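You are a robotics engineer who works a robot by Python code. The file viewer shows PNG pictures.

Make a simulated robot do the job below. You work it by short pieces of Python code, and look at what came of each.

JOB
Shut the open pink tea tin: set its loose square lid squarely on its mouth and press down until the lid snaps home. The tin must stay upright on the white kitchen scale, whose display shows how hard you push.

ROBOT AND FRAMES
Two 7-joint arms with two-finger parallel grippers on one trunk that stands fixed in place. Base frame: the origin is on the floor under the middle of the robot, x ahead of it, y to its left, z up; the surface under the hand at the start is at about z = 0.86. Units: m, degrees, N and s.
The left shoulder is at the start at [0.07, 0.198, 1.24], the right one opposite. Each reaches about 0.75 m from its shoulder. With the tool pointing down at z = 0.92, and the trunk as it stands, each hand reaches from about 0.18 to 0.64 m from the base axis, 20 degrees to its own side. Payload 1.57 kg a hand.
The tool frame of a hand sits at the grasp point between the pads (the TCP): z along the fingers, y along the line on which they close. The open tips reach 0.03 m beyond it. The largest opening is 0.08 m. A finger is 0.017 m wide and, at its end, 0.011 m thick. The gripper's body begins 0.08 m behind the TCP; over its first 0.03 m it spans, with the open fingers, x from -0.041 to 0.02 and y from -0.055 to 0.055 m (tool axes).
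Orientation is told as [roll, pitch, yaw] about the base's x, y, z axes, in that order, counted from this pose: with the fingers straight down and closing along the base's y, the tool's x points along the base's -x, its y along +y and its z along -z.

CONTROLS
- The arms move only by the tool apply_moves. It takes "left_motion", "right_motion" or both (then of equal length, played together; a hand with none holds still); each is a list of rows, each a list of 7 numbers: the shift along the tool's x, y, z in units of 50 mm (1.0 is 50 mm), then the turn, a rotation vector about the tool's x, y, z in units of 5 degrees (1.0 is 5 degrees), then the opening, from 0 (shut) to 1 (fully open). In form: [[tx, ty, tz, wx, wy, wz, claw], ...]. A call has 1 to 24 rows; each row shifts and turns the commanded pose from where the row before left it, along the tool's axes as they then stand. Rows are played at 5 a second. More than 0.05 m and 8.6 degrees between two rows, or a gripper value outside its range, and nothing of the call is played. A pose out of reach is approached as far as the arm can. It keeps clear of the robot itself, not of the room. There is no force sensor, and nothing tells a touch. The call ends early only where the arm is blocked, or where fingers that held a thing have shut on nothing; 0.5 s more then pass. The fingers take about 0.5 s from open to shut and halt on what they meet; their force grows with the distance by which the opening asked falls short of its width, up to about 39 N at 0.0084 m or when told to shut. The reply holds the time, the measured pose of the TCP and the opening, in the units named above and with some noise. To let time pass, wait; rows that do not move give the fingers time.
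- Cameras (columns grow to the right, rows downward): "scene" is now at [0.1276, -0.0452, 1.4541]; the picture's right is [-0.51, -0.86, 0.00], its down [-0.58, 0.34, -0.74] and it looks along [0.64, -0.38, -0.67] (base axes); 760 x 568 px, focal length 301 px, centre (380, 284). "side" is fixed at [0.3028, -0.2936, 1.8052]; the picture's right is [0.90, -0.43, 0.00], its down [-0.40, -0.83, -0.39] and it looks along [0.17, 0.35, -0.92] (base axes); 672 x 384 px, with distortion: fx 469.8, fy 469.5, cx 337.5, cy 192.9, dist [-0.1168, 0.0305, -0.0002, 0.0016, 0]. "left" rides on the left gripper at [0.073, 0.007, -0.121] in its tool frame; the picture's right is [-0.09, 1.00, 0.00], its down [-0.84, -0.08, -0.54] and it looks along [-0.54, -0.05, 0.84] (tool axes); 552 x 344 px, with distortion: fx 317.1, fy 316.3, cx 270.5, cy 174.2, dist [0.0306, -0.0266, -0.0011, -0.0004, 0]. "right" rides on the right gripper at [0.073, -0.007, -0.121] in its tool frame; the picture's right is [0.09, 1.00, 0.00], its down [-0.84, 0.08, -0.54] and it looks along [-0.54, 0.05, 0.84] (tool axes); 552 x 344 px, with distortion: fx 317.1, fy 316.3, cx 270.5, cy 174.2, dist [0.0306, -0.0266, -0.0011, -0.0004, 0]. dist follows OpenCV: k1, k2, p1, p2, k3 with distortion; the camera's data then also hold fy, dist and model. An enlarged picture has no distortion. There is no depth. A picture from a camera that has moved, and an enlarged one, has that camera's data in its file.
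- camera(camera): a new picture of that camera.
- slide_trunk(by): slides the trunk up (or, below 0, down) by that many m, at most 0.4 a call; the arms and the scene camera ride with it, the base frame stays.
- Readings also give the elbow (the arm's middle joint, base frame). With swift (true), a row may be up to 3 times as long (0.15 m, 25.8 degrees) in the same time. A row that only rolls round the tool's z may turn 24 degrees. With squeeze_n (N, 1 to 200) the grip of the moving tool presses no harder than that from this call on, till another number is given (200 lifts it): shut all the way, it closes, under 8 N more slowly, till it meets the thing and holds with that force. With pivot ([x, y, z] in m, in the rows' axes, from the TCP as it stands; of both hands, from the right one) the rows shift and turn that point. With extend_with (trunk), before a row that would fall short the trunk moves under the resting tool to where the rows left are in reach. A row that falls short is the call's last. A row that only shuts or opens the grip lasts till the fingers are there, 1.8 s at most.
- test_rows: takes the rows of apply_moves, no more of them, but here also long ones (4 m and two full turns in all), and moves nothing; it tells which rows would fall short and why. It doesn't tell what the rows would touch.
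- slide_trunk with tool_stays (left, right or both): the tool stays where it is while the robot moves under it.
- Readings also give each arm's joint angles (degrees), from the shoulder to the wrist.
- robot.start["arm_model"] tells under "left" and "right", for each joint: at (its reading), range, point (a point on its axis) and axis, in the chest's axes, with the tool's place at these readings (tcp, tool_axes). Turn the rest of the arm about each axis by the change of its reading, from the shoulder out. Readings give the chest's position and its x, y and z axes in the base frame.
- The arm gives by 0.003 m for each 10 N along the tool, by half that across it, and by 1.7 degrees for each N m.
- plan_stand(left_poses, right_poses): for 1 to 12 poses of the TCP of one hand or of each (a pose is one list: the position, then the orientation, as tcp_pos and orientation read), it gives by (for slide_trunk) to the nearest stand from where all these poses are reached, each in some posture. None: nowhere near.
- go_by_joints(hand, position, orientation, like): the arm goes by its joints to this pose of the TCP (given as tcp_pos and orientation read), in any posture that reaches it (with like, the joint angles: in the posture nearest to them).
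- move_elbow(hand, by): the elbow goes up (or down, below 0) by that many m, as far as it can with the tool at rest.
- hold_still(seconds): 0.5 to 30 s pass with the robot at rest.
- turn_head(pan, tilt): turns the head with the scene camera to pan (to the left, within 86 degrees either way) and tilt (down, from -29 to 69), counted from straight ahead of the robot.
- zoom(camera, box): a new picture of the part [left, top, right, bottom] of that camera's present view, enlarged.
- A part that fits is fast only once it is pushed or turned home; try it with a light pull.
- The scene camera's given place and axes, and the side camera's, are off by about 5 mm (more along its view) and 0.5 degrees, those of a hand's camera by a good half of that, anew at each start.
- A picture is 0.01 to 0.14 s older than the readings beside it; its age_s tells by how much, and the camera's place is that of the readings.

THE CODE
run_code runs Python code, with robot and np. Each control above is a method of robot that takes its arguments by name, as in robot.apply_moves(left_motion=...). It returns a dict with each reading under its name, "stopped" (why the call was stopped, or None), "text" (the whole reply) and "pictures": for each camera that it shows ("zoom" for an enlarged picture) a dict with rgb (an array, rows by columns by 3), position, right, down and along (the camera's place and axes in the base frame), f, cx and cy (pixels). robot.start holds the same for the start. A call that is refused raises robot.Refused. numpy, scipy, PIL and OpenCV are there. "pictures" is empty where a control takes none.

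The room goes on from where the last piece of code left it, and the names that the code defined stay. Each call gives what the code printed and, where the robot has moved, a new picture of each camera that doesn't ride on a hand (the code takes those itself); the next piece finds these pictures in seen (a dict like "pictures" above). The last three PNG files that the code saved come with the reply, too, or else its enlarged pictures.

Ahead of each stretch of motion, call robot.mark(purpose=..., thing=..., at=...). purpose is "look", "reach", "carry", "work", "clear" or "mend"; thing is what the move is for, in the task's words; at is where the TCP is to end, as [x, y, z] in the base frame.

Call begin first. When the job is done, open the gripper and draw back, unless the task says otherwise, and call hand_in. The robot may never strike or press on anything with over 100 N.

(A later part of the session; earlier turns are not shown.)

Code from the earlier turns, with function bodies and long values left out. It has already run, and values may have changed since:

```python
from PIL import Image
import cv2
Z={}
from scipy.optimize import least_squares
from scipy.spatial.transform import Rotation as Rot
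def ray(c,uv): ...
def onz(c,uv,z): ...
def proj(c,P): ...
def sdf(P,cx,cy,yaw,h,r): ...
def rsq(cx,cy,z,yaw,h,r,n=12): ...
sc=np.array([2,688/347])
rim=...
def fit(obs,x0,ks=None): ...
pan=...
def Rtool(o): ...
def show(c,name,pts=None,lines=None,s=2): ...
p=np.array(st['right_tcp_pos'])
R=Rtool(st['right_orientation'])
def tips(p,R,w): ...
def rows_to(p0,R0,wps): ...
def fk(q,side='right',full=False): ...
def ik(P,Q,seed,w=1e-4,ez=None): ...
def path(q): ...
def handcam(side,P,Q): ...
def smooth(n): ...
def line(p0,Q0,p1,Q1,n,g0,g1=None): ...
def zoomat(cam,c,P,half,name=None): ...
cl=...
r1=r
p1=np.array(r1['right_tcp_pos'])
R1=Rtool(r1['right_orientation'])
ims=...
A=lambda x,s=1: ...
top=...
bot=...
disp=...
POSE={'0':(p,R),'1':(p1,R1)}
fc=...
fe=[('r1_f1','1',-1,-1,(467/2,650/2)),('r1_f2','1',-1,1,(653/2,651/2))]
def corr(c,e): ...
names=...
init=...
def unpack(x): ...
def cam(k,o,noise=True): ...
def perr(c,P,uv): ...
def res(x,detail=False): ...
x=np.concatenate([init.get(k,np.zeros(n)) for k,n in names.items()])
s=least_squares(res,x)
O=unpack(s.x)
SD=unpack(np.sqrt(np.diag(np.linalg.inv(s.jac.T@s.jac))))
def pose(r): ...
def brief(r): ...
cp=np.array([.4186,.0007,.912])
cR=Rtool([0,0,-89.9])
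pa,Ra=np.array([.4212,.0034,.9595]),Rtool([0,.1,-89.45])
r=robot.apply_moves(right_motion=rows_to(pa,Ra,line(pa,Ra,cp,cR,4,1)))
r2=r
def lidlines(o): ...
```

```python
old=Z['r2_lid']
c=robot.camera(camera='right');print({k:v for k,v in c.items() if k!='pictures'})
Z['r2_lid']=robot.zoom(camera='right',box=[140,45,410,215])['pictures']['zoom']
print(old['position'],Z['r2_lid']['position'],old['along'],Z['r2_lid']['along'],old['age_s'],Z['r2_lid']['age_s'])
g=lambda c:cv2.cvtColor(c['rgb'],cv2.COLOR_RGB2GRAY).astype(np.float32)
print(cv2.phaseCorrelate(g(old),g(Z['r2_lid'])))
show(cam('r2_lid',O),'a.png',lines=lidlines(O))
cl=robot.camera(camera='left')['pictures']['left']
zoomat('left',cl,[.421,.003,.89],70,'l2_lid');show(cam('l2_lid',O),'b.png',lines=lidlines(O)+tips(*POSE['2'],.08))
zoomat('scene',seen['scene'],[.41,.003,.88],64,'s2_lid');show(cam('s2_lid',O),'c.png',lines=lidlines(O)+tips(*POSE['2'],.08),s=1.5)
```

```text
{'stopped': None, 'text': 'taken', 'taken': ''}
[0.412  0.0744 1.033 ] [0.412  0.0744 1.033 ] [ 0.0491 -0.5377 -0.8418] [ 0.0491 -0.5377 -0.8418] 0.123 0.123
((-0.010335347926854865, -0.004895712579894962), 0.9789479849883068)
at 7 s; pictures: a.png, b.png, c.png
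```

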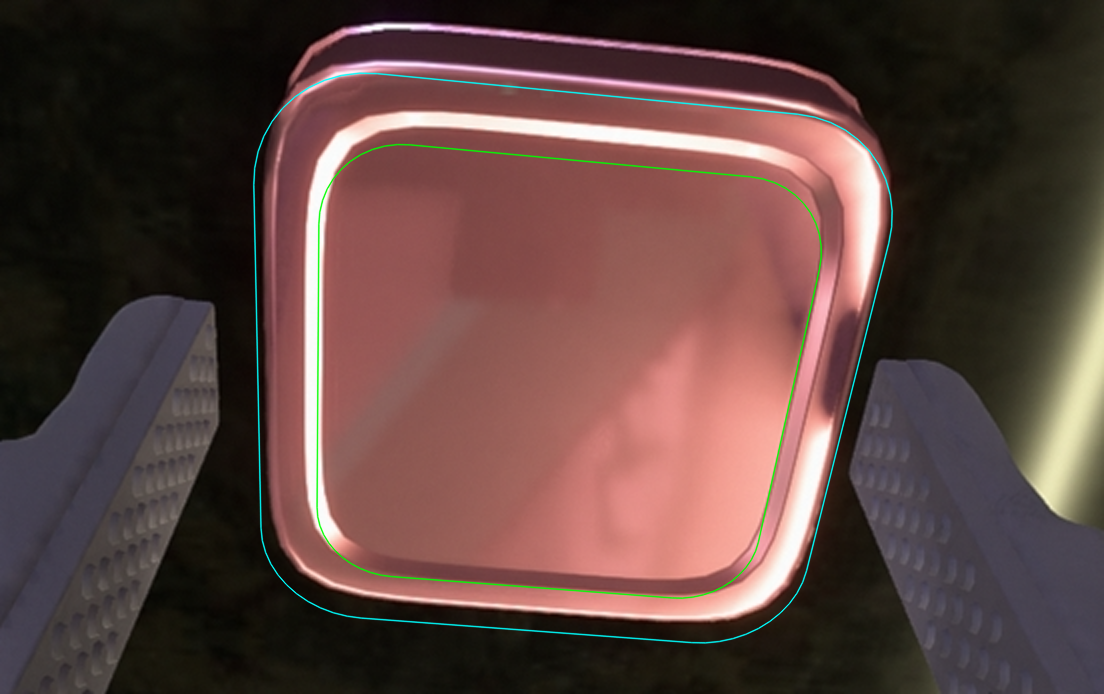

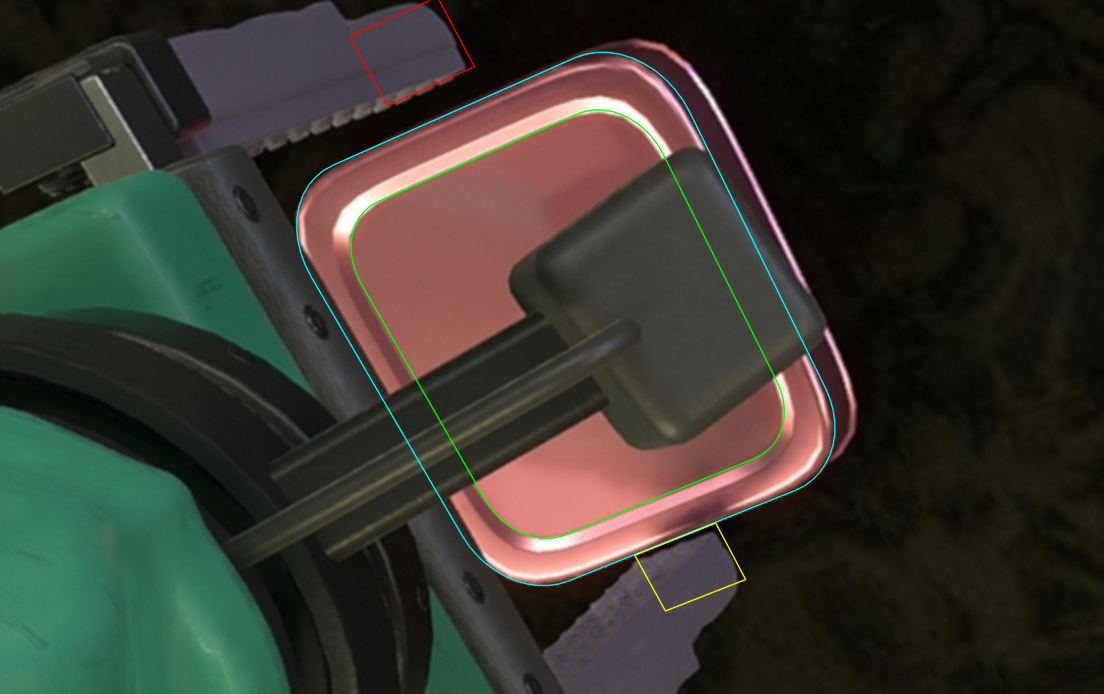

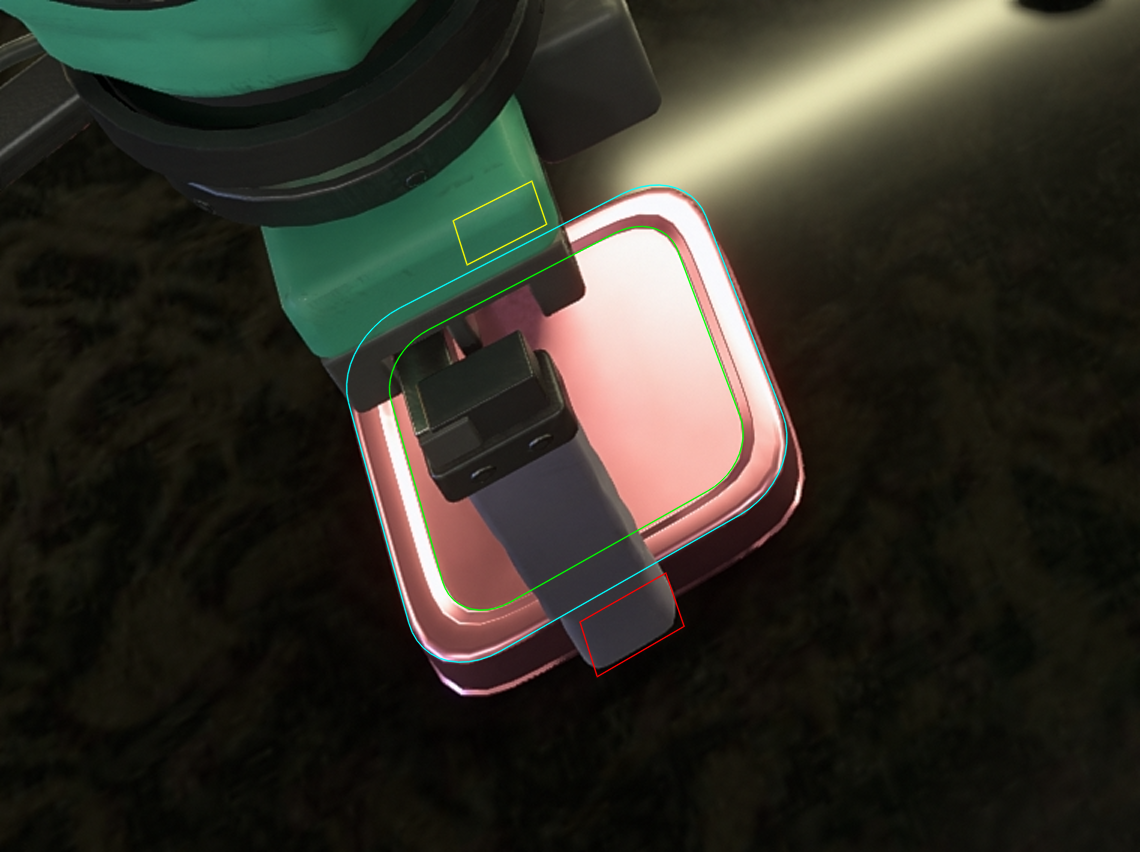

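```python
pan['r2_lid']=A([(326,205),(335,172),(357,146),(392,130),(435,127),(590,141),(745,158),(790,173),(813,198),(822,235),(818,275),(790,400),(762,522),(748,552),(722,572),(680,579),(540,569),(405,559),(362,549),(335,527),(324,495),(322,400),(323,290)],2)
top['r2_lid']=A([(264,220),(266,360),(268,490),(400,600),(540,610),(670,620),(812,510),(845,380),(876,255)],2)
bot['r2_lid']=A([(430,23),(590,40),(740,56)],2)
CAMREAD={'0':Z['r_lid'],'1':Z['r1_lid'],'2':Z['r2_lid']}
def Bof(c):return np.c_[c['right'],c['down'],c['along']]
Mt=np.array([.073,-.007,-.121])
MR=Rot.from_matrix([POSE[n][1].T@Bof(CAMREAD[n]) for n in CAMREAD]).mean().as_matrix()
for n in CAMREAD:print(POSE[n][1].T@(CAMREAD[n]['position']-POSE[n][0]),Rot.from_matrix(MR.T@POSE[n][1].T@Bof(CAMREAD[n])).as_rotvec(degrees=True))
def meanpose(P,c):
    Q=Rot.from_matrix([P[1],Bof(c)@MR.T]).mean().as_matrix()
    return (P[0]+c['position']-Q@Mt)/2,Q
HP={n:meanpose(POSE[n],CAMREAD[n]) for n in CAMREAD}
def hand(n,o):
    e=o.get('h'+n,np.zeros(6));return HP[n][0]+e[:3]/1e3,Rot.from_rotvec(e[3:],degrees=True).as_matrix()@HP[n][1]
def cam(k,o):
    t=k.split('_')[0]
    if k[0]=='r':
        P,Q=hand(t[1:] or '0',o);c=dict(Z[k]);c['position']=P+Q@Mt;c['right'],c['down'],c['along']=(Q@MR).T
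        return corr(c,o['r'])
    c=corr(Z[k],o[k[0]]);return corr(c,o['n_'+t]) if 'n_'+t in o else c
names={'s':6,'d':6,'l':6,'r':6,'lid':3,'pan':3,'top':1,'bot':2,'rim':6,'disp':9,'fin':3,'h0':6,'h1':6,'h2':6,'n_l':6,'n_l1':6}
def res(x,detail=False):
    o=unpack(x);r={}
    for k in'sd':r['p'+k]=o[k]/[4,4,7,.4,.4,.4]
    for k in'lr':r['p'+k]=o[k]/[2.2,2.2,4,.25,.25,.25]
    for k in names:
        if k[:2]=='n_':r[k]=o[k]/[.7,.7,.7,.1,.1,.1]
        if k[0]=='h':r[k]=o[k]/[.6,.6,.6,.08,.08,.08]
    lx,ly,la=o['lid'][0]/1e3,o['lid'][1]/1e3,o['lid'][2]
    w=lambda k:.2 if k[0]=='r' and k[1]!='_' else .45
    for k in pan:r['pan'+k]=sdf(onz(cam(k,o),pan[k],o['pan'][0]/1e3),lx,ly,la,o['pan'][1]/1e3,o['pan'][2]/1e3)*1e3/w(k)
    for k in top:r['top'+k]=sdf(onz(cam(k,o),top[k],o['pan'][0]/1e3),lx,ly,la,o['top'][0]/1e3,.015)*1e3/w(k)
    for k in bot:r['bot'+k]=sdf(onz(cam(k,o),bot[k],o['bot'][0]/1e3),lx,ly,la,o['bot'][1]/1e3,.015)*1e3/w(k)
    t=o['rim']
    for k in rim:r['rim'+k]=sdf(onz(cam(k,o),rim[k],t[2]/1e3),t[0]/1e3,t[1]/1e3,t[3],t[4]/1e3,t[5]/1e3)*1e3/w(k)
    for k in disp:r['disp'+k]=np.concatenate([perr(cam(k,o),np.r_[o['disp'][2*i:2*i+2],o['disp'][8]]/1e3,uv) for i,uv in disp[k].items()])/.5
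    f=o['fin']/1e3
    r['fc']=np.concatenate([perr(cam(k,o),hand(n,o)[0]+hand(n,o)[1]@(f*[sx,sy,1]),uv)/(.2 if k[0]=='r' else .6) for k,n,sx,sy,uv in fc])
    e=[]
    for k,n,sx,sy,uv in fe:
        P,Q=hand(n,o);c=cam(k,o);d=ray(c,uv)[0];m=np.cross(d,Q[:,2]);m/=np.linalg.norm(m)
        e.append((P+Q@(f*[sx,sy,1])-c['position'])@m*1e3/.3)
    r['fe']=np.array(e)
    r['pf']=(o['fin']-[8.5,40.3,29.5])/[.3,.7,1.5]
    return r if detail else np.concatenate(list(r.values()))
def solve(prev):
    x=np.concatenate([prev.get(k,np.zeros(n)) for k,n in names.items()])
    s=least_squares(res,x);O=unpack(s.x);SD=unpack(np.sqrt(np.diag(np.linalg.inv(s.jac.T@s.jac))))
    for k in O:print(k,np.round(O[k],2),np.round(SD[k],2))
    print({k:round(float(np.sqrt(np.mean(v**2))),2) for k,v in res(s.x,True).items()})
    return O
O=solve(O)
P,Q=hand('2',O);print('hand',P,Rot.from_matrix(Q@np.diag([-1,1,-1])).as_euler('xyz',degrees=True),'lid-hand',np.r_[O['lid'][:2],O['pan'][0]]-P*1e3)
```

```text
[ 0.072  -0.006  -0.1212] [-0.1021  0.1418  0.0536]
[ 0.0727 -0.0061 -0.1222] [-0.008  -0.1061 -0.0438]
[ 0.0738 -0.0046 -0.1208] [ 0.1102 -0.0358 -0.0098]
s [-0.48  0.07 11.09 -0.08 -0.07  0.15] [1.61 1.6  1.53 0.14 0.15 0.08]
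d [-4.73 -0.48 -5.88 -0.02  0.31 -0.1 ] [2.65 2.54 2.04 0.15 0.16 0.13]
l [ 0.6   1.17 -0.04  0.22 -0.1  -0.24] [1.31 1.31 1.72 0.14 0.17 0.15]
r [-2.05 -1.98  4.17  0.33  0.29  0.05] [0.28 0.7  1.25 0.1  0.09 0.09]
lid [419.64   0.2    0.1 ] [0.42 0.52 0.13]
pan [877.33  30.39  10.56] [1.43 0.07 0.18]
top [37.65] [0.09]
bot [861.22  38.65] [1.56 0.21]
rim [ 592.17 -199.61  990.44   -0.29   35.97   13.12] [0.6  0.55 1.42 0.25 0.11 0.38]
disp [ 499.73 -169.91  499.53 -229.77  475.98 -229.6   475.92 -169.52  878.34] [0.56 0.56 0.6  0.58 0.58 0.58 0.52 0.54 1.48]
fin [ 8.21 40.54 28.73] [0.11 0.24 1.23]
h0 [-0.18  0.08 -0.04  0.04  0.01 -0.01] [0.52 0.55 0.54 0.07 0.07 0.07]
h1 [ 0.11 -0.25 -1.21  0.02  0.02  0.01] [0.41 0.41 0.42 0.08 0.08 0.07]
h2 [ 0.02  0.11  1.22  0.   -0.01  0.01] [0.4  0.41 0.44 0.08 0.08 0.07]
n_l [-0.01  0.36 -0.36 -0.   -0.05 -0.02] [0.63 0.62 0.65 0.08 0.08 0.09]
n_l1 [ 0.07 -0.24  0.36  0.04  0.03 -0.02] [0.63 0.63 0.65 0.09 0.08 0.09]
{'ps': 0.67, 'pd': 0.68, 'pl': 0.61, 'pr': 0.99, 'h0': 0.26, 'h1': 0.86, 'h2': 0.84, 'n_l': 0.36, 'n_l1': 0.34, 'pans_lid': 0.92, 'pand_lid': 0.86, 'panr_lid': 0.43, 'panr1_lid': 1.25, 'panl1_lid': 1.28, 'panr2_lid': 0.98, 'tops_lid': 0.51, 'topd_lid': 0.68, 'topr1_lid': 1.29, 'topl1_lid': 1.73, 'topr_lid': 0.76, 'topr2_lid': 1.35, 'bots_lid': 1.13, 'botd_lid': 0.19, 'botr1_lid': 0.15, 'botl1_lid': 0.14, 'botr_lid': 0.5, 'botr2_lid': 0.61, 'rims_tin': 0.53, 'rimd_tin': 0.97, 'rimr_tin': 0.66, 'riml_tin': 0.69, 'disps_disp': 0.81, 'dispd_disp': 0.58, 'displ_disp': 0.47, 'dispr_disp': 0.33, 'dispr1_f2': 0.61, 'fc': 0.34, 'fe': 0.27, 'pf': 0.66}
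hand [0.4177 0.0014 0.9132] [ -0.1136   0.1573 -89.8909] lid-hand [  1.9402  -1.1803 -35.8339]
at 7 s; pictures: none, as the robot has not moved
```

```python
def rel(ds,g,Q=None,w=None):
    Q=cR if Q is None else Q
    return [[*map(float,Q.T@(np.array(d)/1e3)/.05),*(map(float,Q.T@np.array(w)/5/len(ds)) if w is not None else (0.,0.,0.)),float(g)] for d in ds]
r=robot.apply_moves(right_motion=rel([(1.5,-.9,-2.5),(.4,-.3,-5),(0,0,-7),(0,0,-5)],1));brief(r)
Z['r3_lid']=robot.zoom(camera='right',box=[130,50,420,230])['pictures']['zoom'];print(Z['r3_lid']['position']-cR@Mt)
show(Z['r3_lid'],'a.png')
```

```text
None 8.2 [0.4207, 0.0, 0.9047] [0.2, 0.3, -89.9] 0.0798 [67.4, 20.1, -82.8, 78.6, -110.4, 84.7, -32.0] [-0.0003, -0.0007, 1.2396]
[ 0.4229 -0.0013  0.9048]
at 8 s; pictures: scene, side, a.png
```

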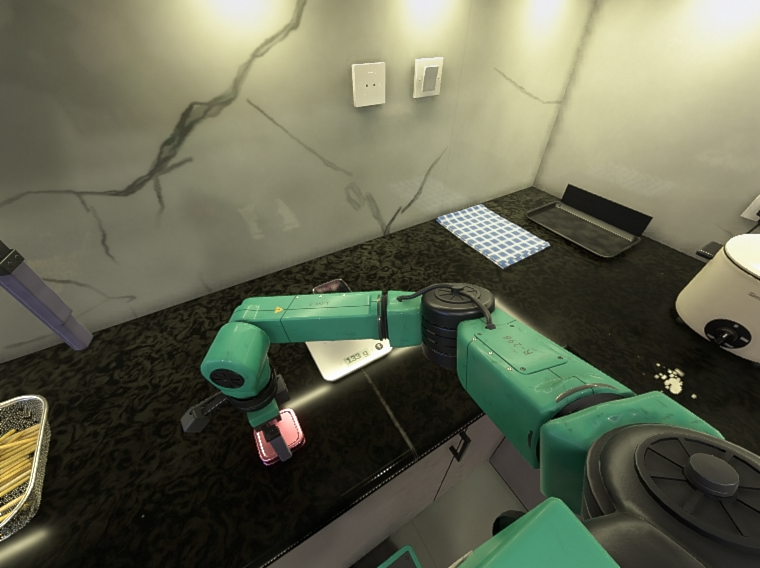

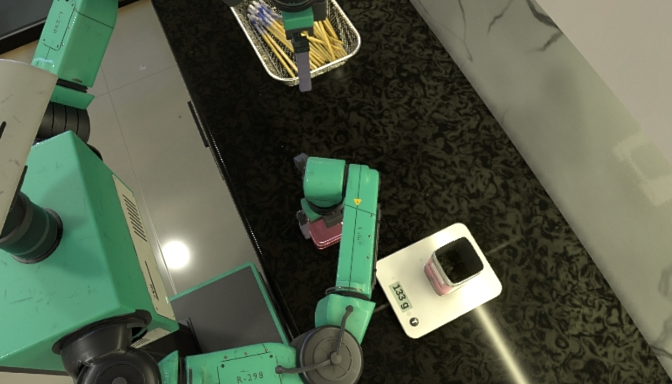

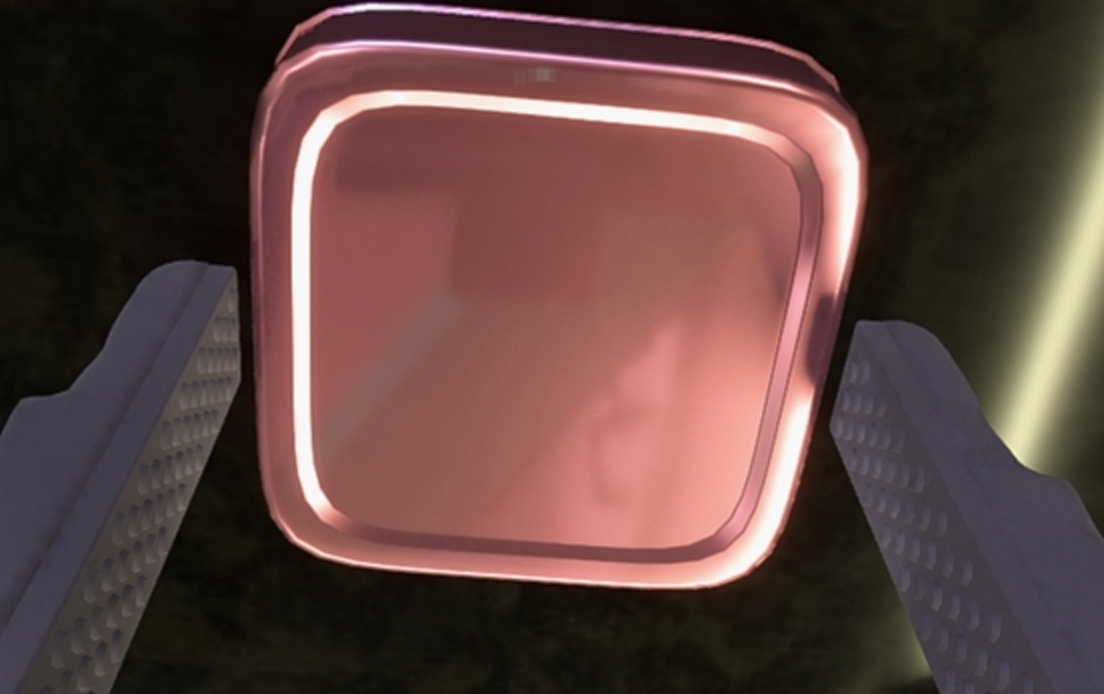

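```python
print(r['text']);r3=r
Z['r3_a']=robot.zoom(camera='right',box=[160,105,252,163])['pictures']['zoom']
Z['r3_b']=robot.zoom(camera='right',box=[305,120,397,178])['pictures']['zoom']
Image.fromarray(np.hstack([Z['r3_a']['rgb'],Z['r3_b']['rgb']])).resize((1656,520),Image.LANCZOS).save('a.png')
cl=robot.camera(camera='left')['pictures']['left']
zoomat('left',cl,[.418,.003,.885],78,'l3_lid');show(Z['l3_lid'],'b.png')
zoomat('side',seen['side'],[.41,.0,.88],56,'d3_lid');show(Z['d3_lid'],'c.png',s=1.6)
```

```text
time: 8.2
left_tcp_pos: [0.4566, 0.161, 1.2267]
left_orientation: [0.4, 0.0, -15.0]
left_grip_width: 0.0799
left_joint angles: [124.2, 42.0, -95.1, 96.6, 117.5, -104.6, 42.0]
left_elbow: [0.2398, 0.3456, 1.353]
right_tcp_pos: [0.4207, 0.0, 0.9047]
right_orientation: [0.2, 0.3, -89.9]
right_grip_width: 0.0798
right_joint angles: [67.4, 20.1, -82.8, 78.6, -110.4, 84.7, -32.0]
right_elbow: [0.2971, -0.2596, 1.1495]
right joints allow a turn about the tool's z of: [230.0, -140.0]
trunk travel left (down, up): [-0.813, 0.127]
chest position: [-0.0003, -0.0007, 1.2396]
chest axes: [[1.0, -0.0002, 0.0005], [0.0002, 1.0, 0.0004], [-0.0005, -0.0004, 1.0]]
head pan, tilt: [-30.6, 42.3]
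at 8 s; pictures: a.png, b.png, c.png
```

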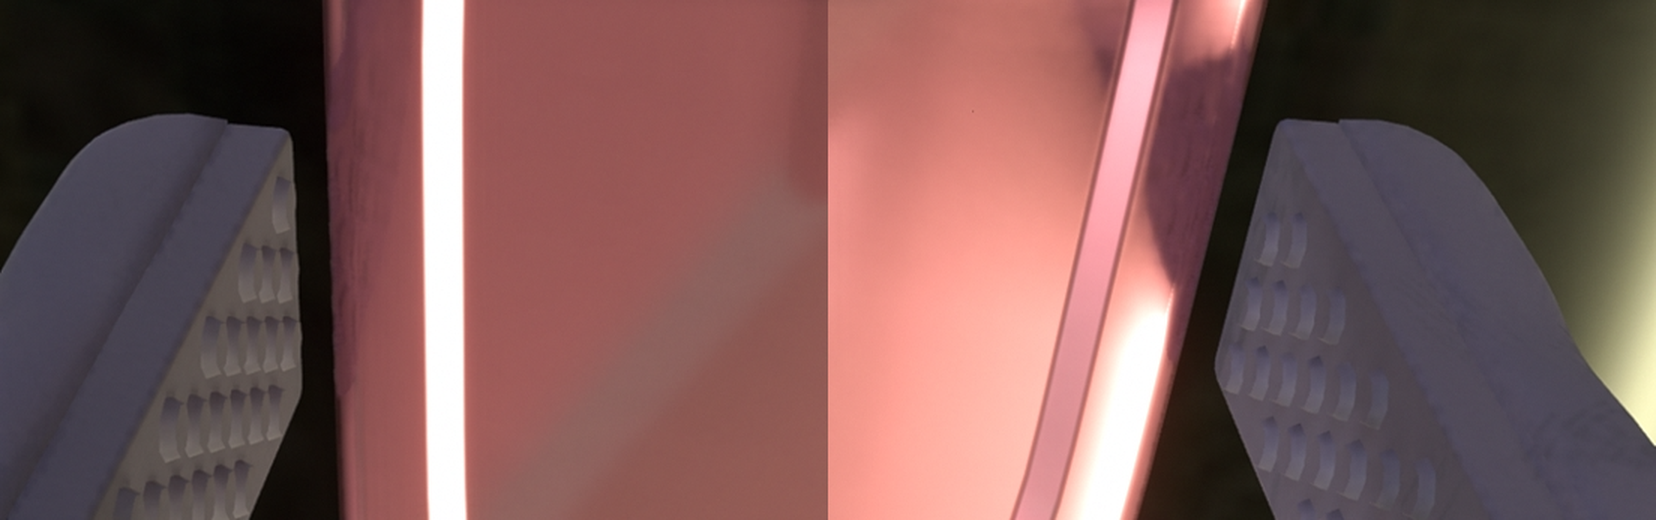

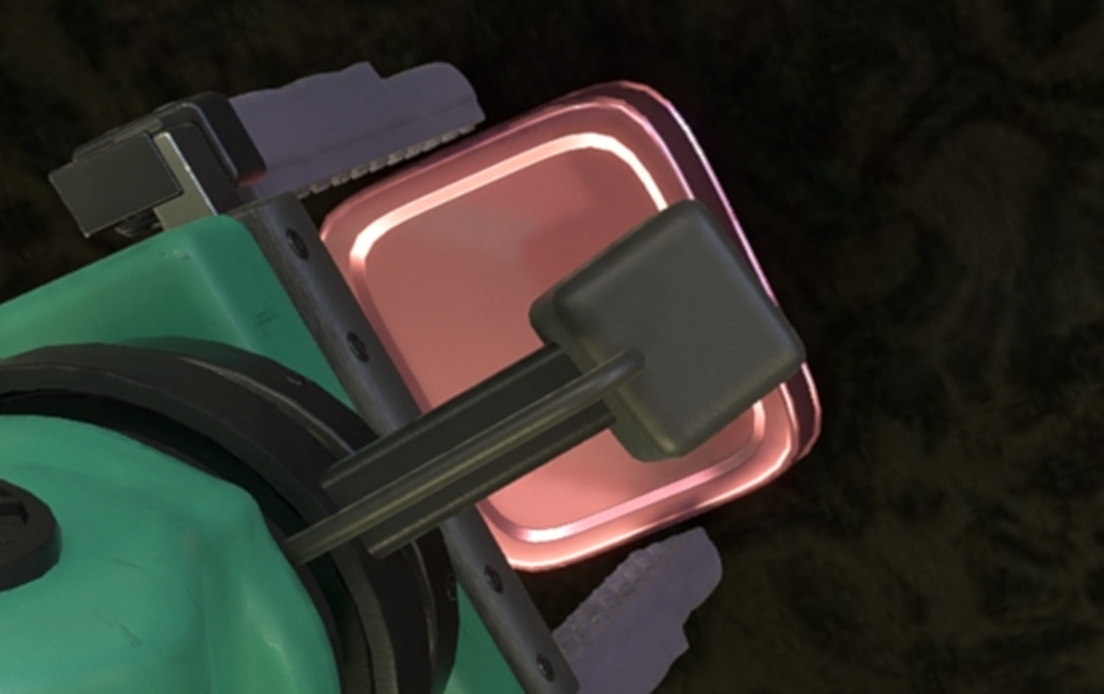

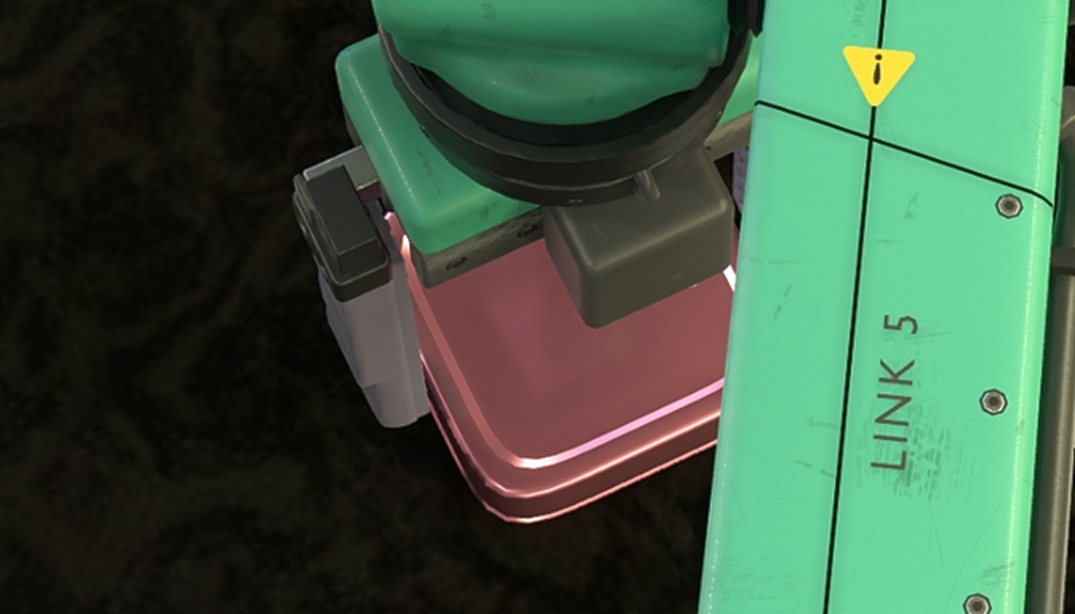

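```python
Z['d3b']=robot.zoom(camera='side',box=[285,195,370,260])['pictures']['zoom']
a=g(Z['d_lid']);b=g(Z['d3b'])
im=np.dstack([a,b,b]).clip(0,255).astype(np.uint8)[120:340,160:480]
Image.fromarray(cv2.resize(im,None,fx=4,fy=4,interpolation=cv2.INTER_CUBIC)).save('a.png')
pan3=A([(312,178),(321,145),(342,120),(376,106),(415,104),(570,118),(725,134),(768,148),(792,173),(801,205),(797,245),(770,370),(742,495),(728,524),(702,542),(662,549),(525,539),(390,528),(348,517),(322,495),(312,465),(310,370),(311,260)],2)
c=dict(Z['r3_lid']);c['position']=cR@Mt;c['right'],c['down'],c['along']=(cR@MR).T;c=corr(c,O['r'])
s=least_squares(lambda v:sdf(onz(c,pan3,v[2]),v[0],v[1],v[3],O['pan'][1]/1e3,O['pan'][2]/1e3)*1e3,[0,0,-.03,0]);print(s.x*[1e3,1e3,1e3,1],np.std(s.fun))
show(cam('d3_lid',O),'b.png',lines=lidlines(O)+tips(np.array([.4200,0,.9047]),cR,.08)+tips(np.array([.4200,0,.8915]),cR,.08)[1:],s=1.6)
```

```text
[ -0.3782   0.739  -26.9958   0.011 ] 0.16877501873469922
at 8 s; pictures: a.png, b.png
```

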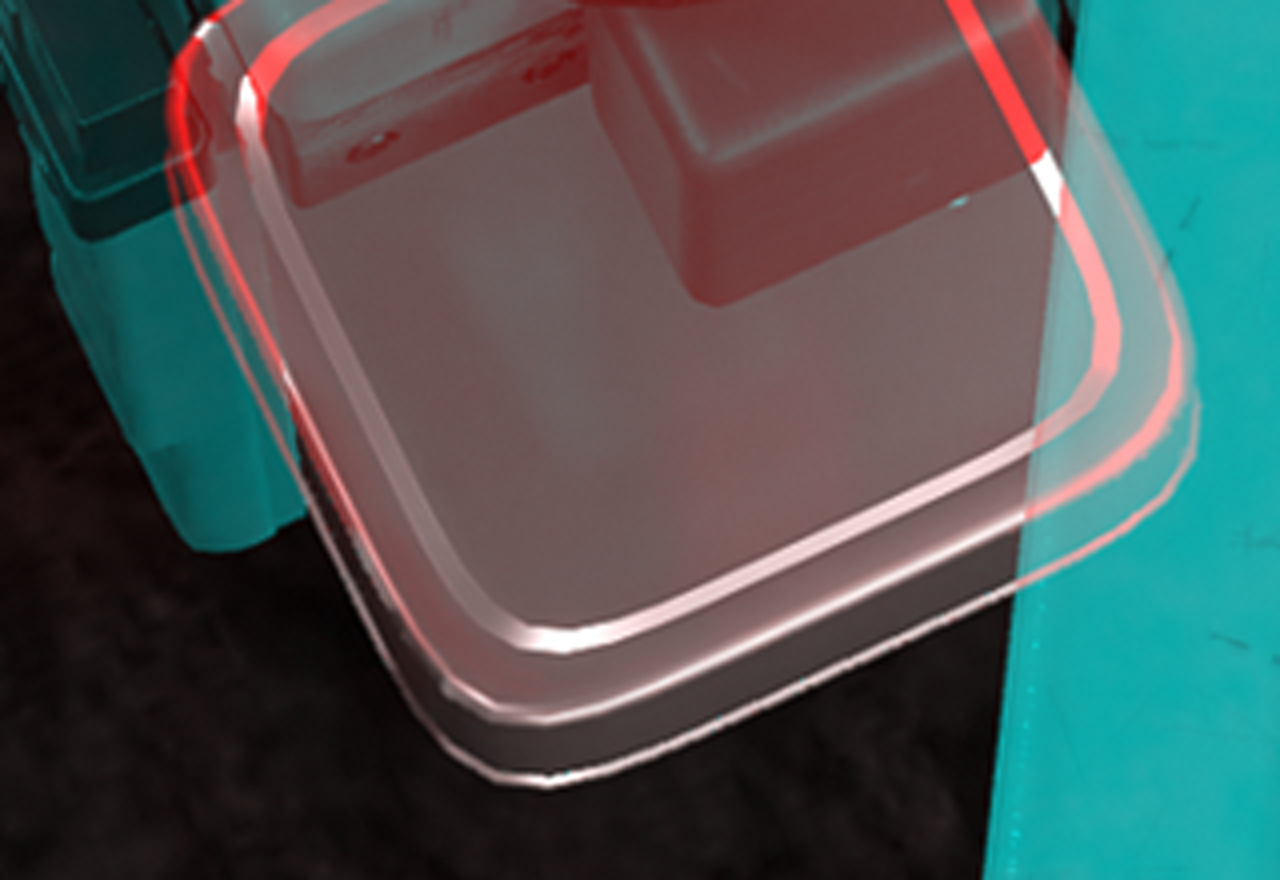

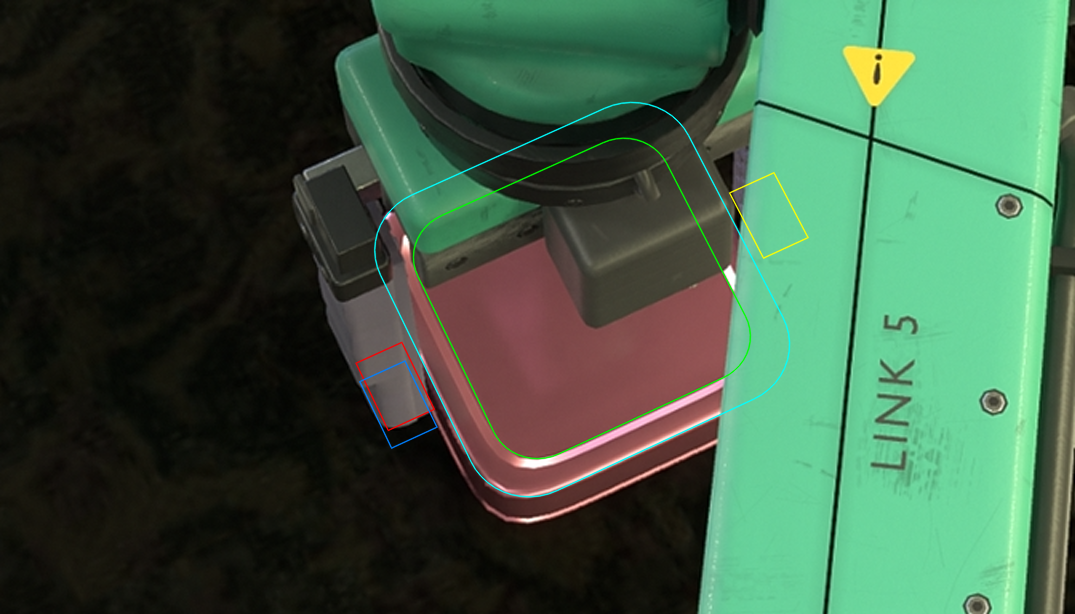

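```python
from scipy.ndimage import map_coordinates,gaussian_filter
def shift_est(a,b,box):
    x0,y0,x1,y1=box;Y,X=np.mgrid[y0:y1,x0:x1];a_=gaussian_filter(a,1);b_=gaussian_filter(b,1)
    f=lambda v:(map_coordinates(b_,[Y+v[1],X+v[0]],order=3)*v[2]+v[3]-a_[y0:y1,x0:x1]).ravel()
    s=least_squares(f,[0.01,0.01,1,0],diff_step=None,loss='soft_l1',f_scale=5);return s.x
print('lid corner px (2.85 px/mm)',shift_est(a,b,(262,255,340,325)))
print(shift_est(a,b,(345,235,400,300)))
print('FK now',fk(np.array(r3['right_joint angles']))[0],Rot.from_matrix(fk(np.array(r3['right_joint angles']))[1]@np.diag([-1,1,-1])).as_euler('xyz',degrees=True))
print('FK before',fk(np.array(r2['right_joint angles']))[0],Rot.from_matrix(fk(np.array(r2['right_joint angles']))[1]@np.diag([-1,1,-1])).as_euler('xyz',degrees=True))
show(robot.zoom(camera='scene',box=[160,250,560,490])['pictures']['zoom'],'a.png',s=1.5)
show(robot.camera(camera='right')['pictures']['right'],'b.png')
show(zoomat('scene',seen['scene'],[.40,.003,.88],64,'s3_lid'),'c.png',s=1.5)
```

```text
lid corner px (2.85 px/mm) [0.0152 0.0177 1.1485 6.0292]
[0.0085 0.0272 1.1455 5.6108]
FK now [0.4201 0.0013 0.9053] [  0.016    0.4012 -89.9686]
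FK before [0.4156 0.0022 0.915 ] [  0.085    0.1893 -89.902 ]
at 8 s; pictures: a.png, b.png, c.png
```

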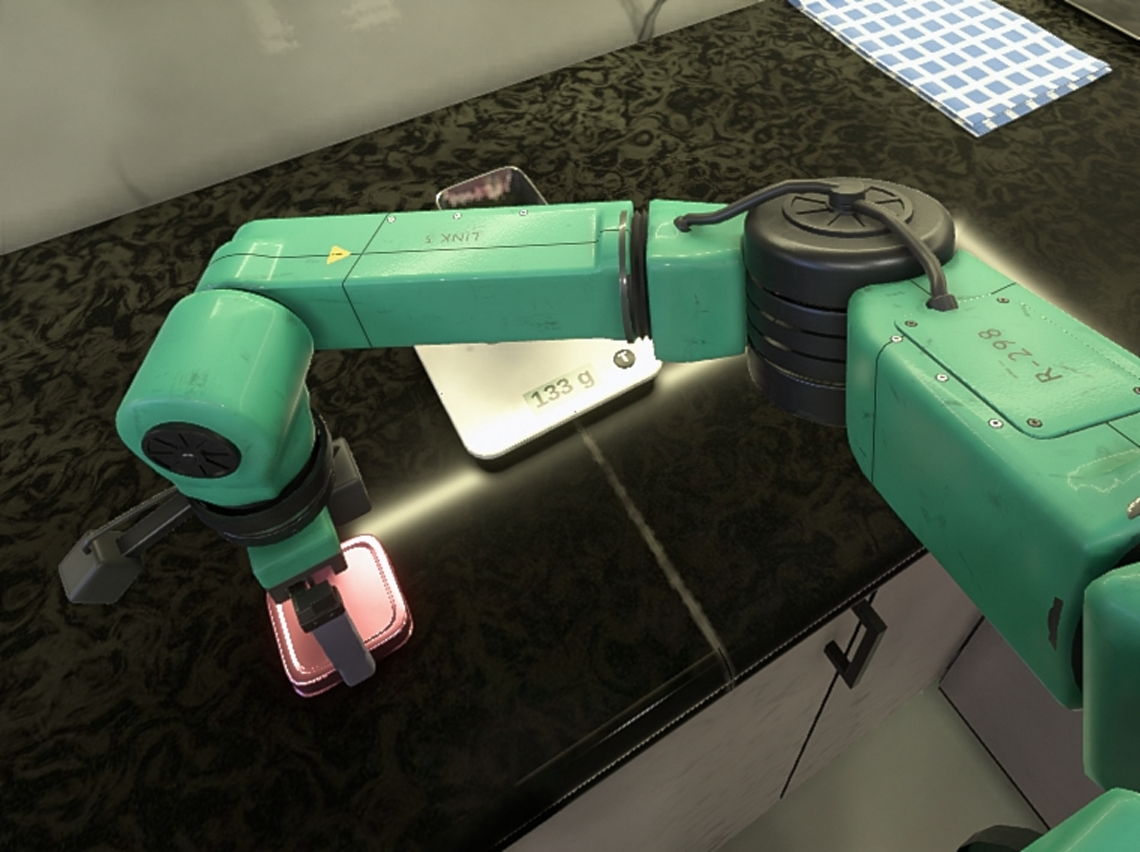

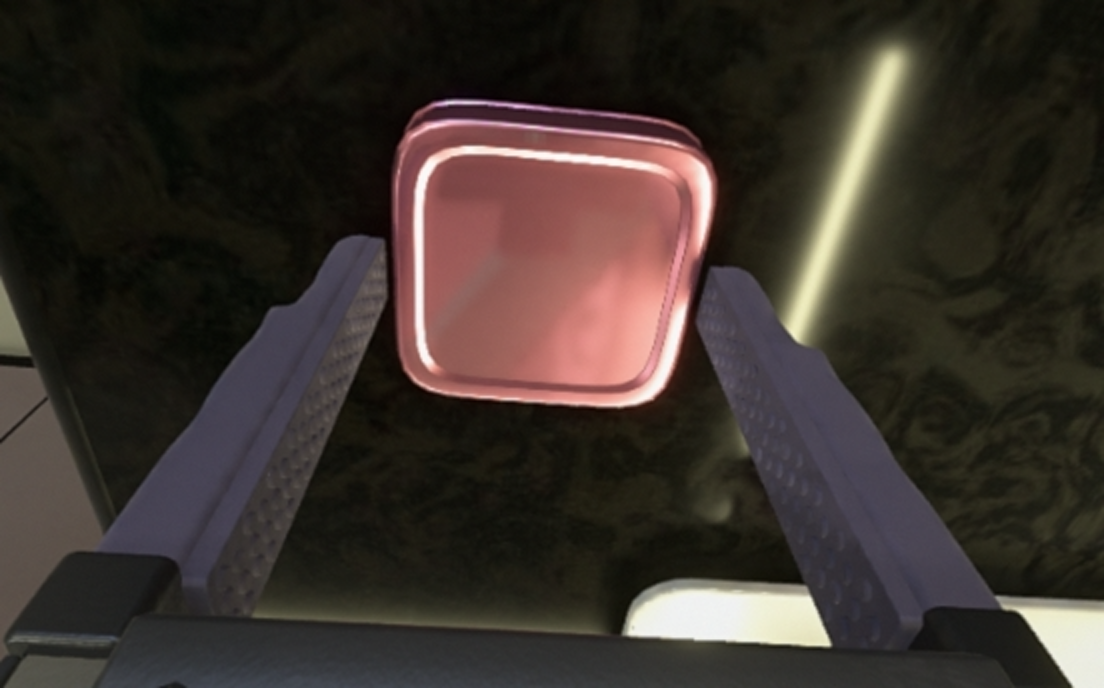

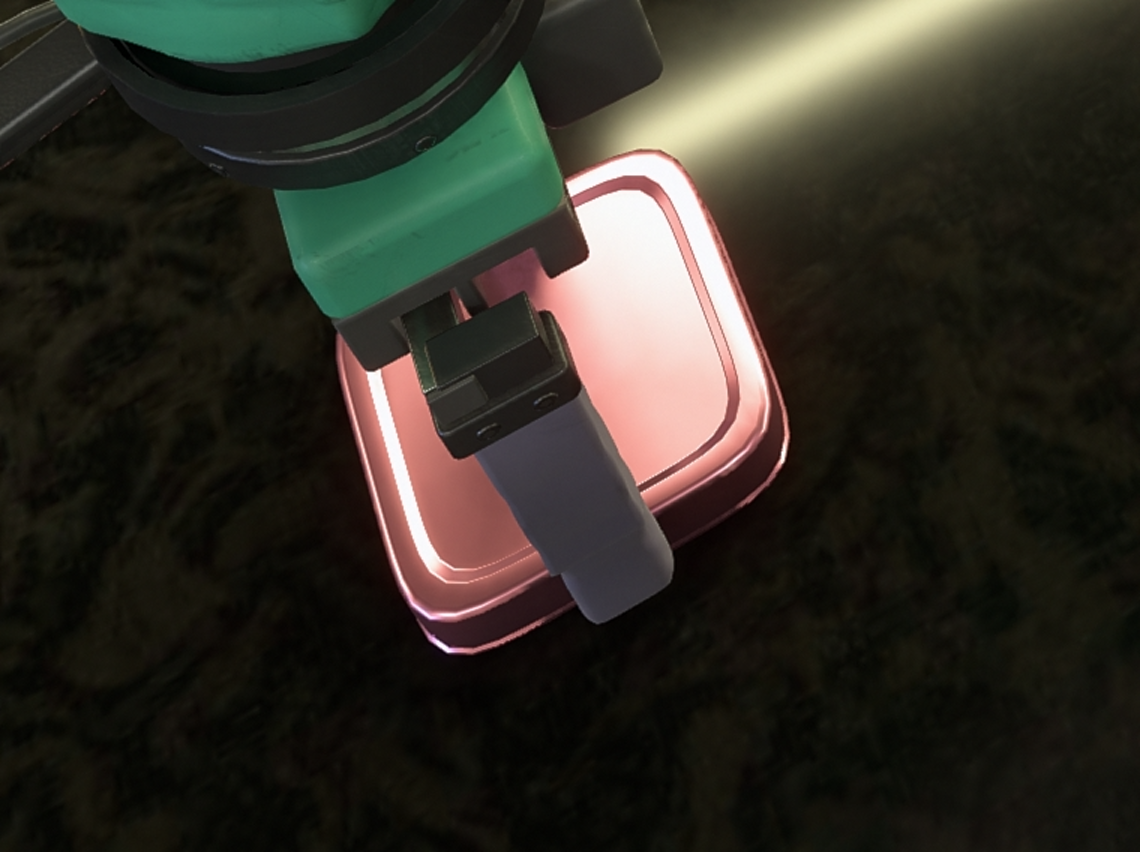

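```python
cmd=[np.array([.4205,-.0005,.8925]),cR.copy()]
def tipwp(x,y,z,tilt,g=1):
    Q=Rot.from_euler('y',tilt,degrees=True).as_matrix()@cR
    return (np.array([x,y,z])-Q[:,2]*.028,Q,g)
def go(wps,**k):
    r=robot.apply_moves(right_motion=rows_to(cmd[0],cmd[1],wps),**k);cmd[0]=np.array(wps[-1][0],float);cmd[1]=wps[-1][1]
    brief(r);print('cmd',cmd[0]);return r
robot.mark(purpose='mend',thing='square lid',at=[.4197,0,.9035])
r=go([tipwp(.4205,-.0005,.872,0),tipwp(.4205,-.0005,.880,0),tipwp(.4185,0,.883,-3),tipwp(.416,0,.883,-6),tipwp(.416,0,.879,-6),tipwp(.416,0,.8755,-6),tipwp(.419,0,.8755,-6),tipwp(.4212,0,.8755,-6),tipwp(.4228,0,.8755,-6)])
def gaps(name='a.png'):
    A_=robot.zoom(camera='right',box=[160,105,252,163])['pictures']['zoom'];B_=robot.zoom(camera='right',box=[305,120,397,178])['pictures']['zoom']
    Image.fromarray(np.hstack([A_['rgb'],B_['rgb']])).resize((1656,520),Image.LANCZOS).save(name);return A_,B_
Z['r4_a'],Z['r4_b']=gaps()
Z['r4_lid']=robot.zoom(camera='right',box=[130,50,420,230])['pictures']['zoom'];show(Z['r4_lid'],'b.png')
Z['d4b']=robot.zoom(camera='side',box=[285,195,370,260])['pictures']['zoom'];b=g(Z['d4b'])
im=np.dstack([a,b,b]).clip(0,255).astype(np.uint8)[120:340,160:480]
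Image.fromarray(cv2.resize(im,None,fx=3,fy=3,interpolation=cv2.INTER_CUBIC)).save('c.png')
```

```text
None 10.5 [0.4201, -0.0003, 0.9038] [5.9, 0.0, -89.7] 0.0798 [68.1, 22.3, -84.6, 85.8, -115.6, 82.8, -26.4] [0.0036, 0.0011, 1.2393]
cmd [0.4199 0.     0.9033]
at 10 s; pictures: scene, side, a.png, b.png, c.png
```

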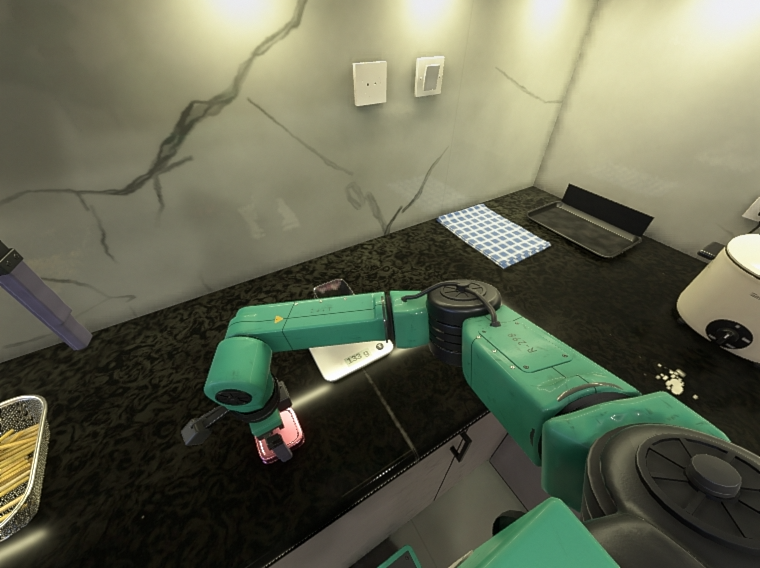

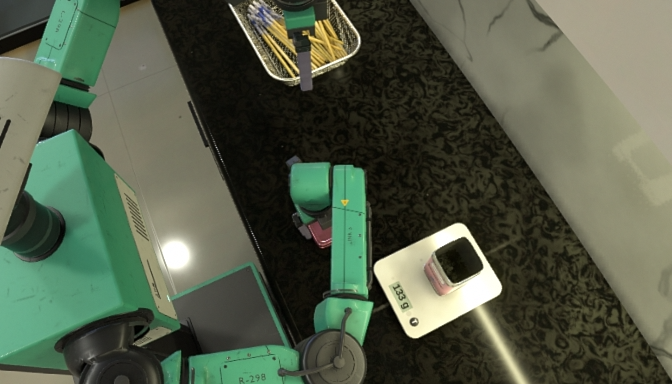

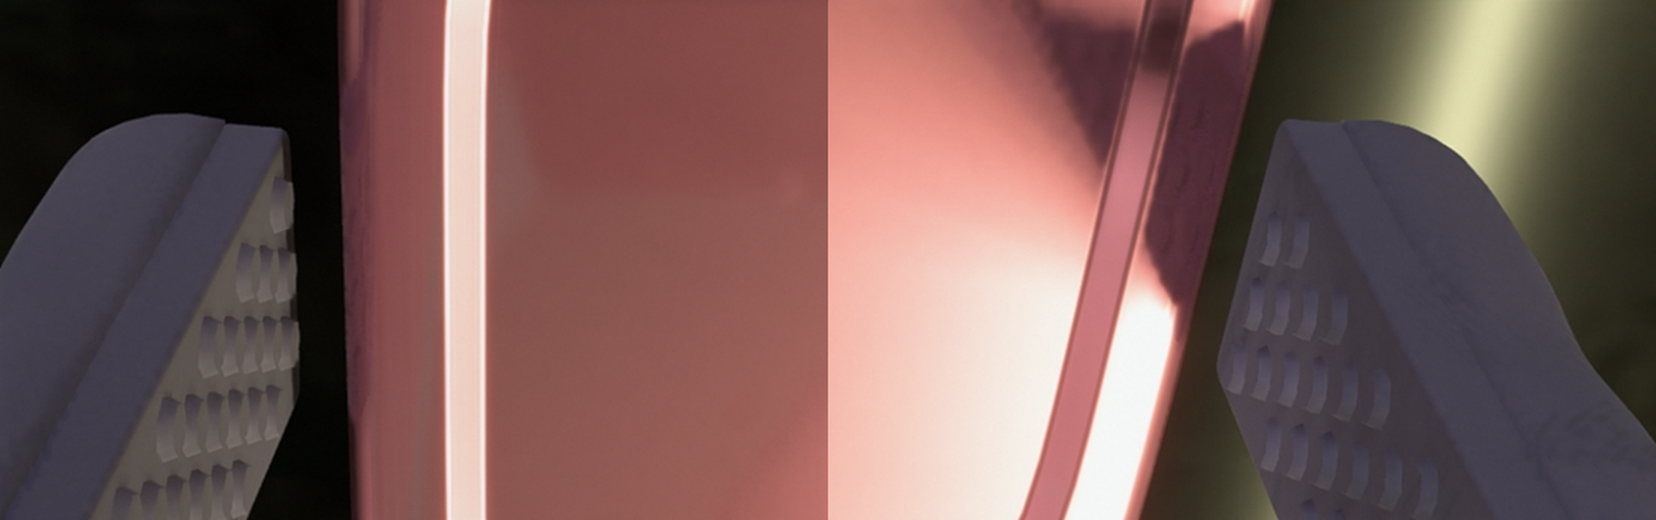

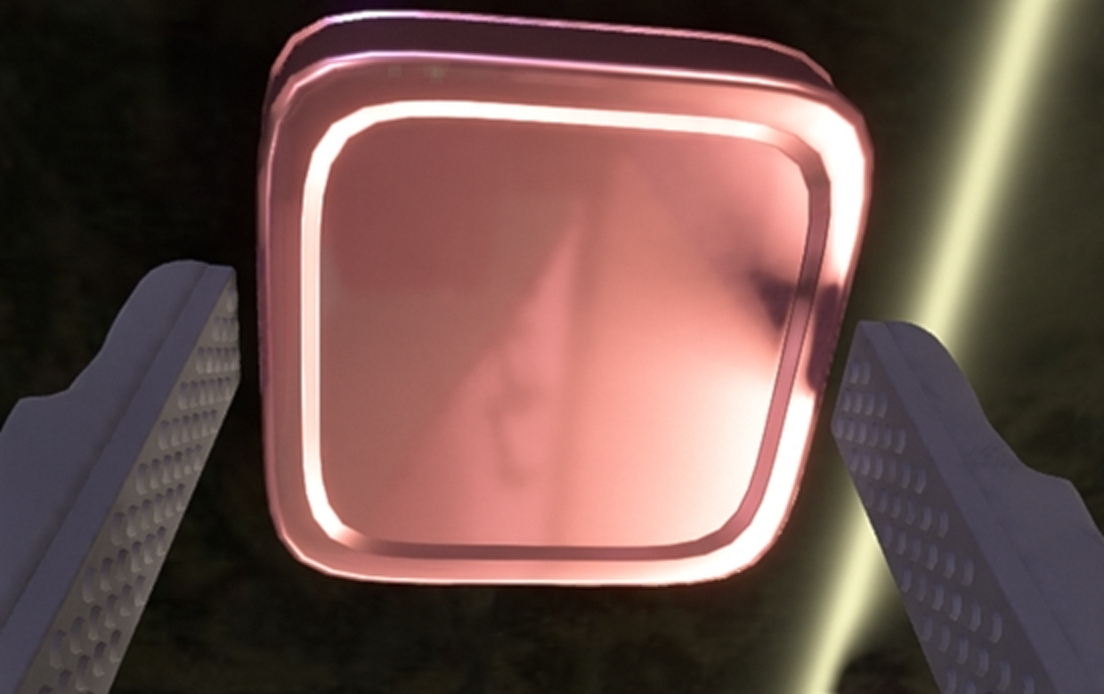

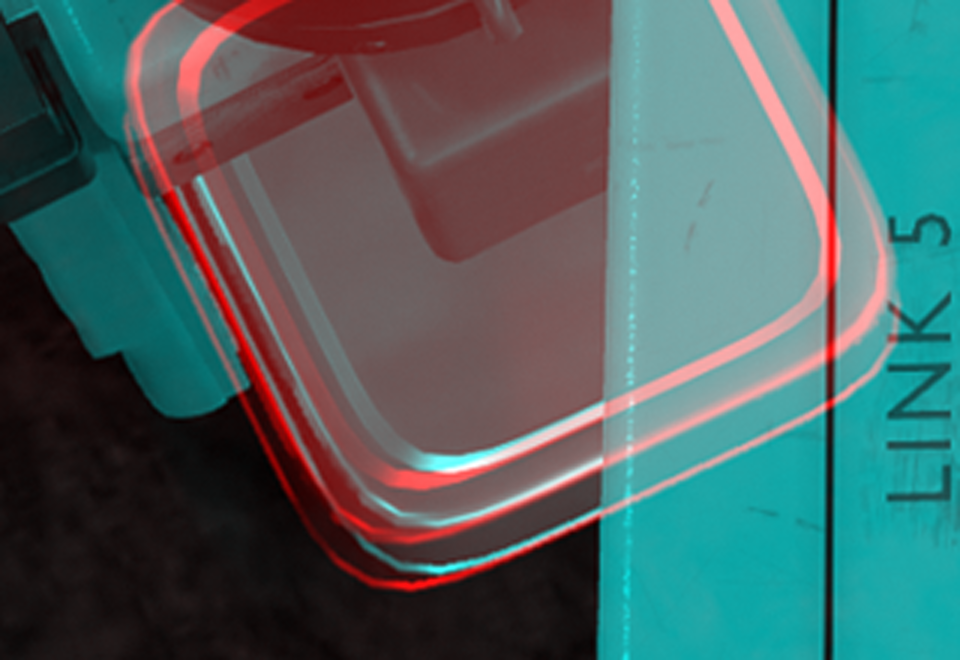

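```python
r4=r
pan4=A([(320,188),(329,157),(349,132),(382,118),(420,115),(575,123),(730,134),(774,146),(800,171),(809,203),(805,245),(778,365),(750,488),(736,518),(710,538),(668,546),(535,543),(400,540),(358,531),(333,510),(323,480),(320,380),(319,270)],2)
def lid_in_hand(k,pts,Q):
    c=dict(Z[k]);c['position']=Q@Mt;c['right'],c['down'],c['along']=(Q@MR).T;c=corr(c,O['r'])
    s=least_squares(lambda v:sdf(onz(c,pts,v[2]),v[0],v[1],v[3],O['pan'][1]/1e3,O['pan'][2]/1e3)*1e3,[0,0,-.03,0]);return s.x*[1e3,1e3,1e3,1],np.std(s.fun)
for k,pts,Q in(('r3_lid',pan3,pose(r3)[1]),('r4_lid',pan4,pose(r4)[1])):
    v,e=lid_in_hand(k,pts,Q);print(k,v,e)
    for sy in(-1,1):print('   tip rel. to lid centre/top',Q@(O['fin']*[0,sy,1])-v[:3])
print('lid shift px',shift_est(a,np.roll(b,(4,-8),(0,1)),(272,265,335,322))[:2]+[8,-4])
cd=cam('d_lid',O);print('px per mm x,y,z',[proj(cd,[np.array([.39,-.03,.87])+d*1e-3])[0]-proj(cd,[[.39,-.03,.87]])[0] for d in np.eye(3)])
cl=robot.camera(camera='left')['pictures']['left']
def bright(c,name,s=2,gam=.5):
    im=(255*(c['rgb']/255.)**gam).astype(np.uint8);Image.fromarray(cv2.resize(im,None,fx=s,fy=s,interpolation=cv2.INTER_CUBIC)).save(name)
bright(zoomat('left',cl,[.385,.003,.875],46,'l4_lid'),'a.png')
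bright(zoomat('scene',seen['scene'],[.40,.003,.875],63,'s4_lid'),'b.png',1.5)
bright(robot.zoom(camera='right',box=[160,55,300,142])['pictures']['zoom'],'c.png')
```

```text
r3_lid [ -0.2501   0.8412 -27.153   -0.0398] 0.15668574739858723
   tip rel. to lid centre/top [-40.1939  -0.7606  -1.7176]
   tip rel. to lid centre/top [40.894  -0.6206 -1.4345]
r4_lid [  3.9669   0.5976 -25.9342   0.3977] 0.2429471168001978
   tip rel. to lid centre/top [-41.3427  -0.7933  -6.8108]
   tip rel. to lid centre/top [39.3152 -0.3709  1.5245]
lid shift px [ 9.0005 -5.325 ]
px per mm x,y,z [array([ 2.5699, -1.187 ]), array([-1.197 , -2.4637]), array([-0.083 , -0.8066])]
at 10 s; pictures: a.png, b.png, c.png
```

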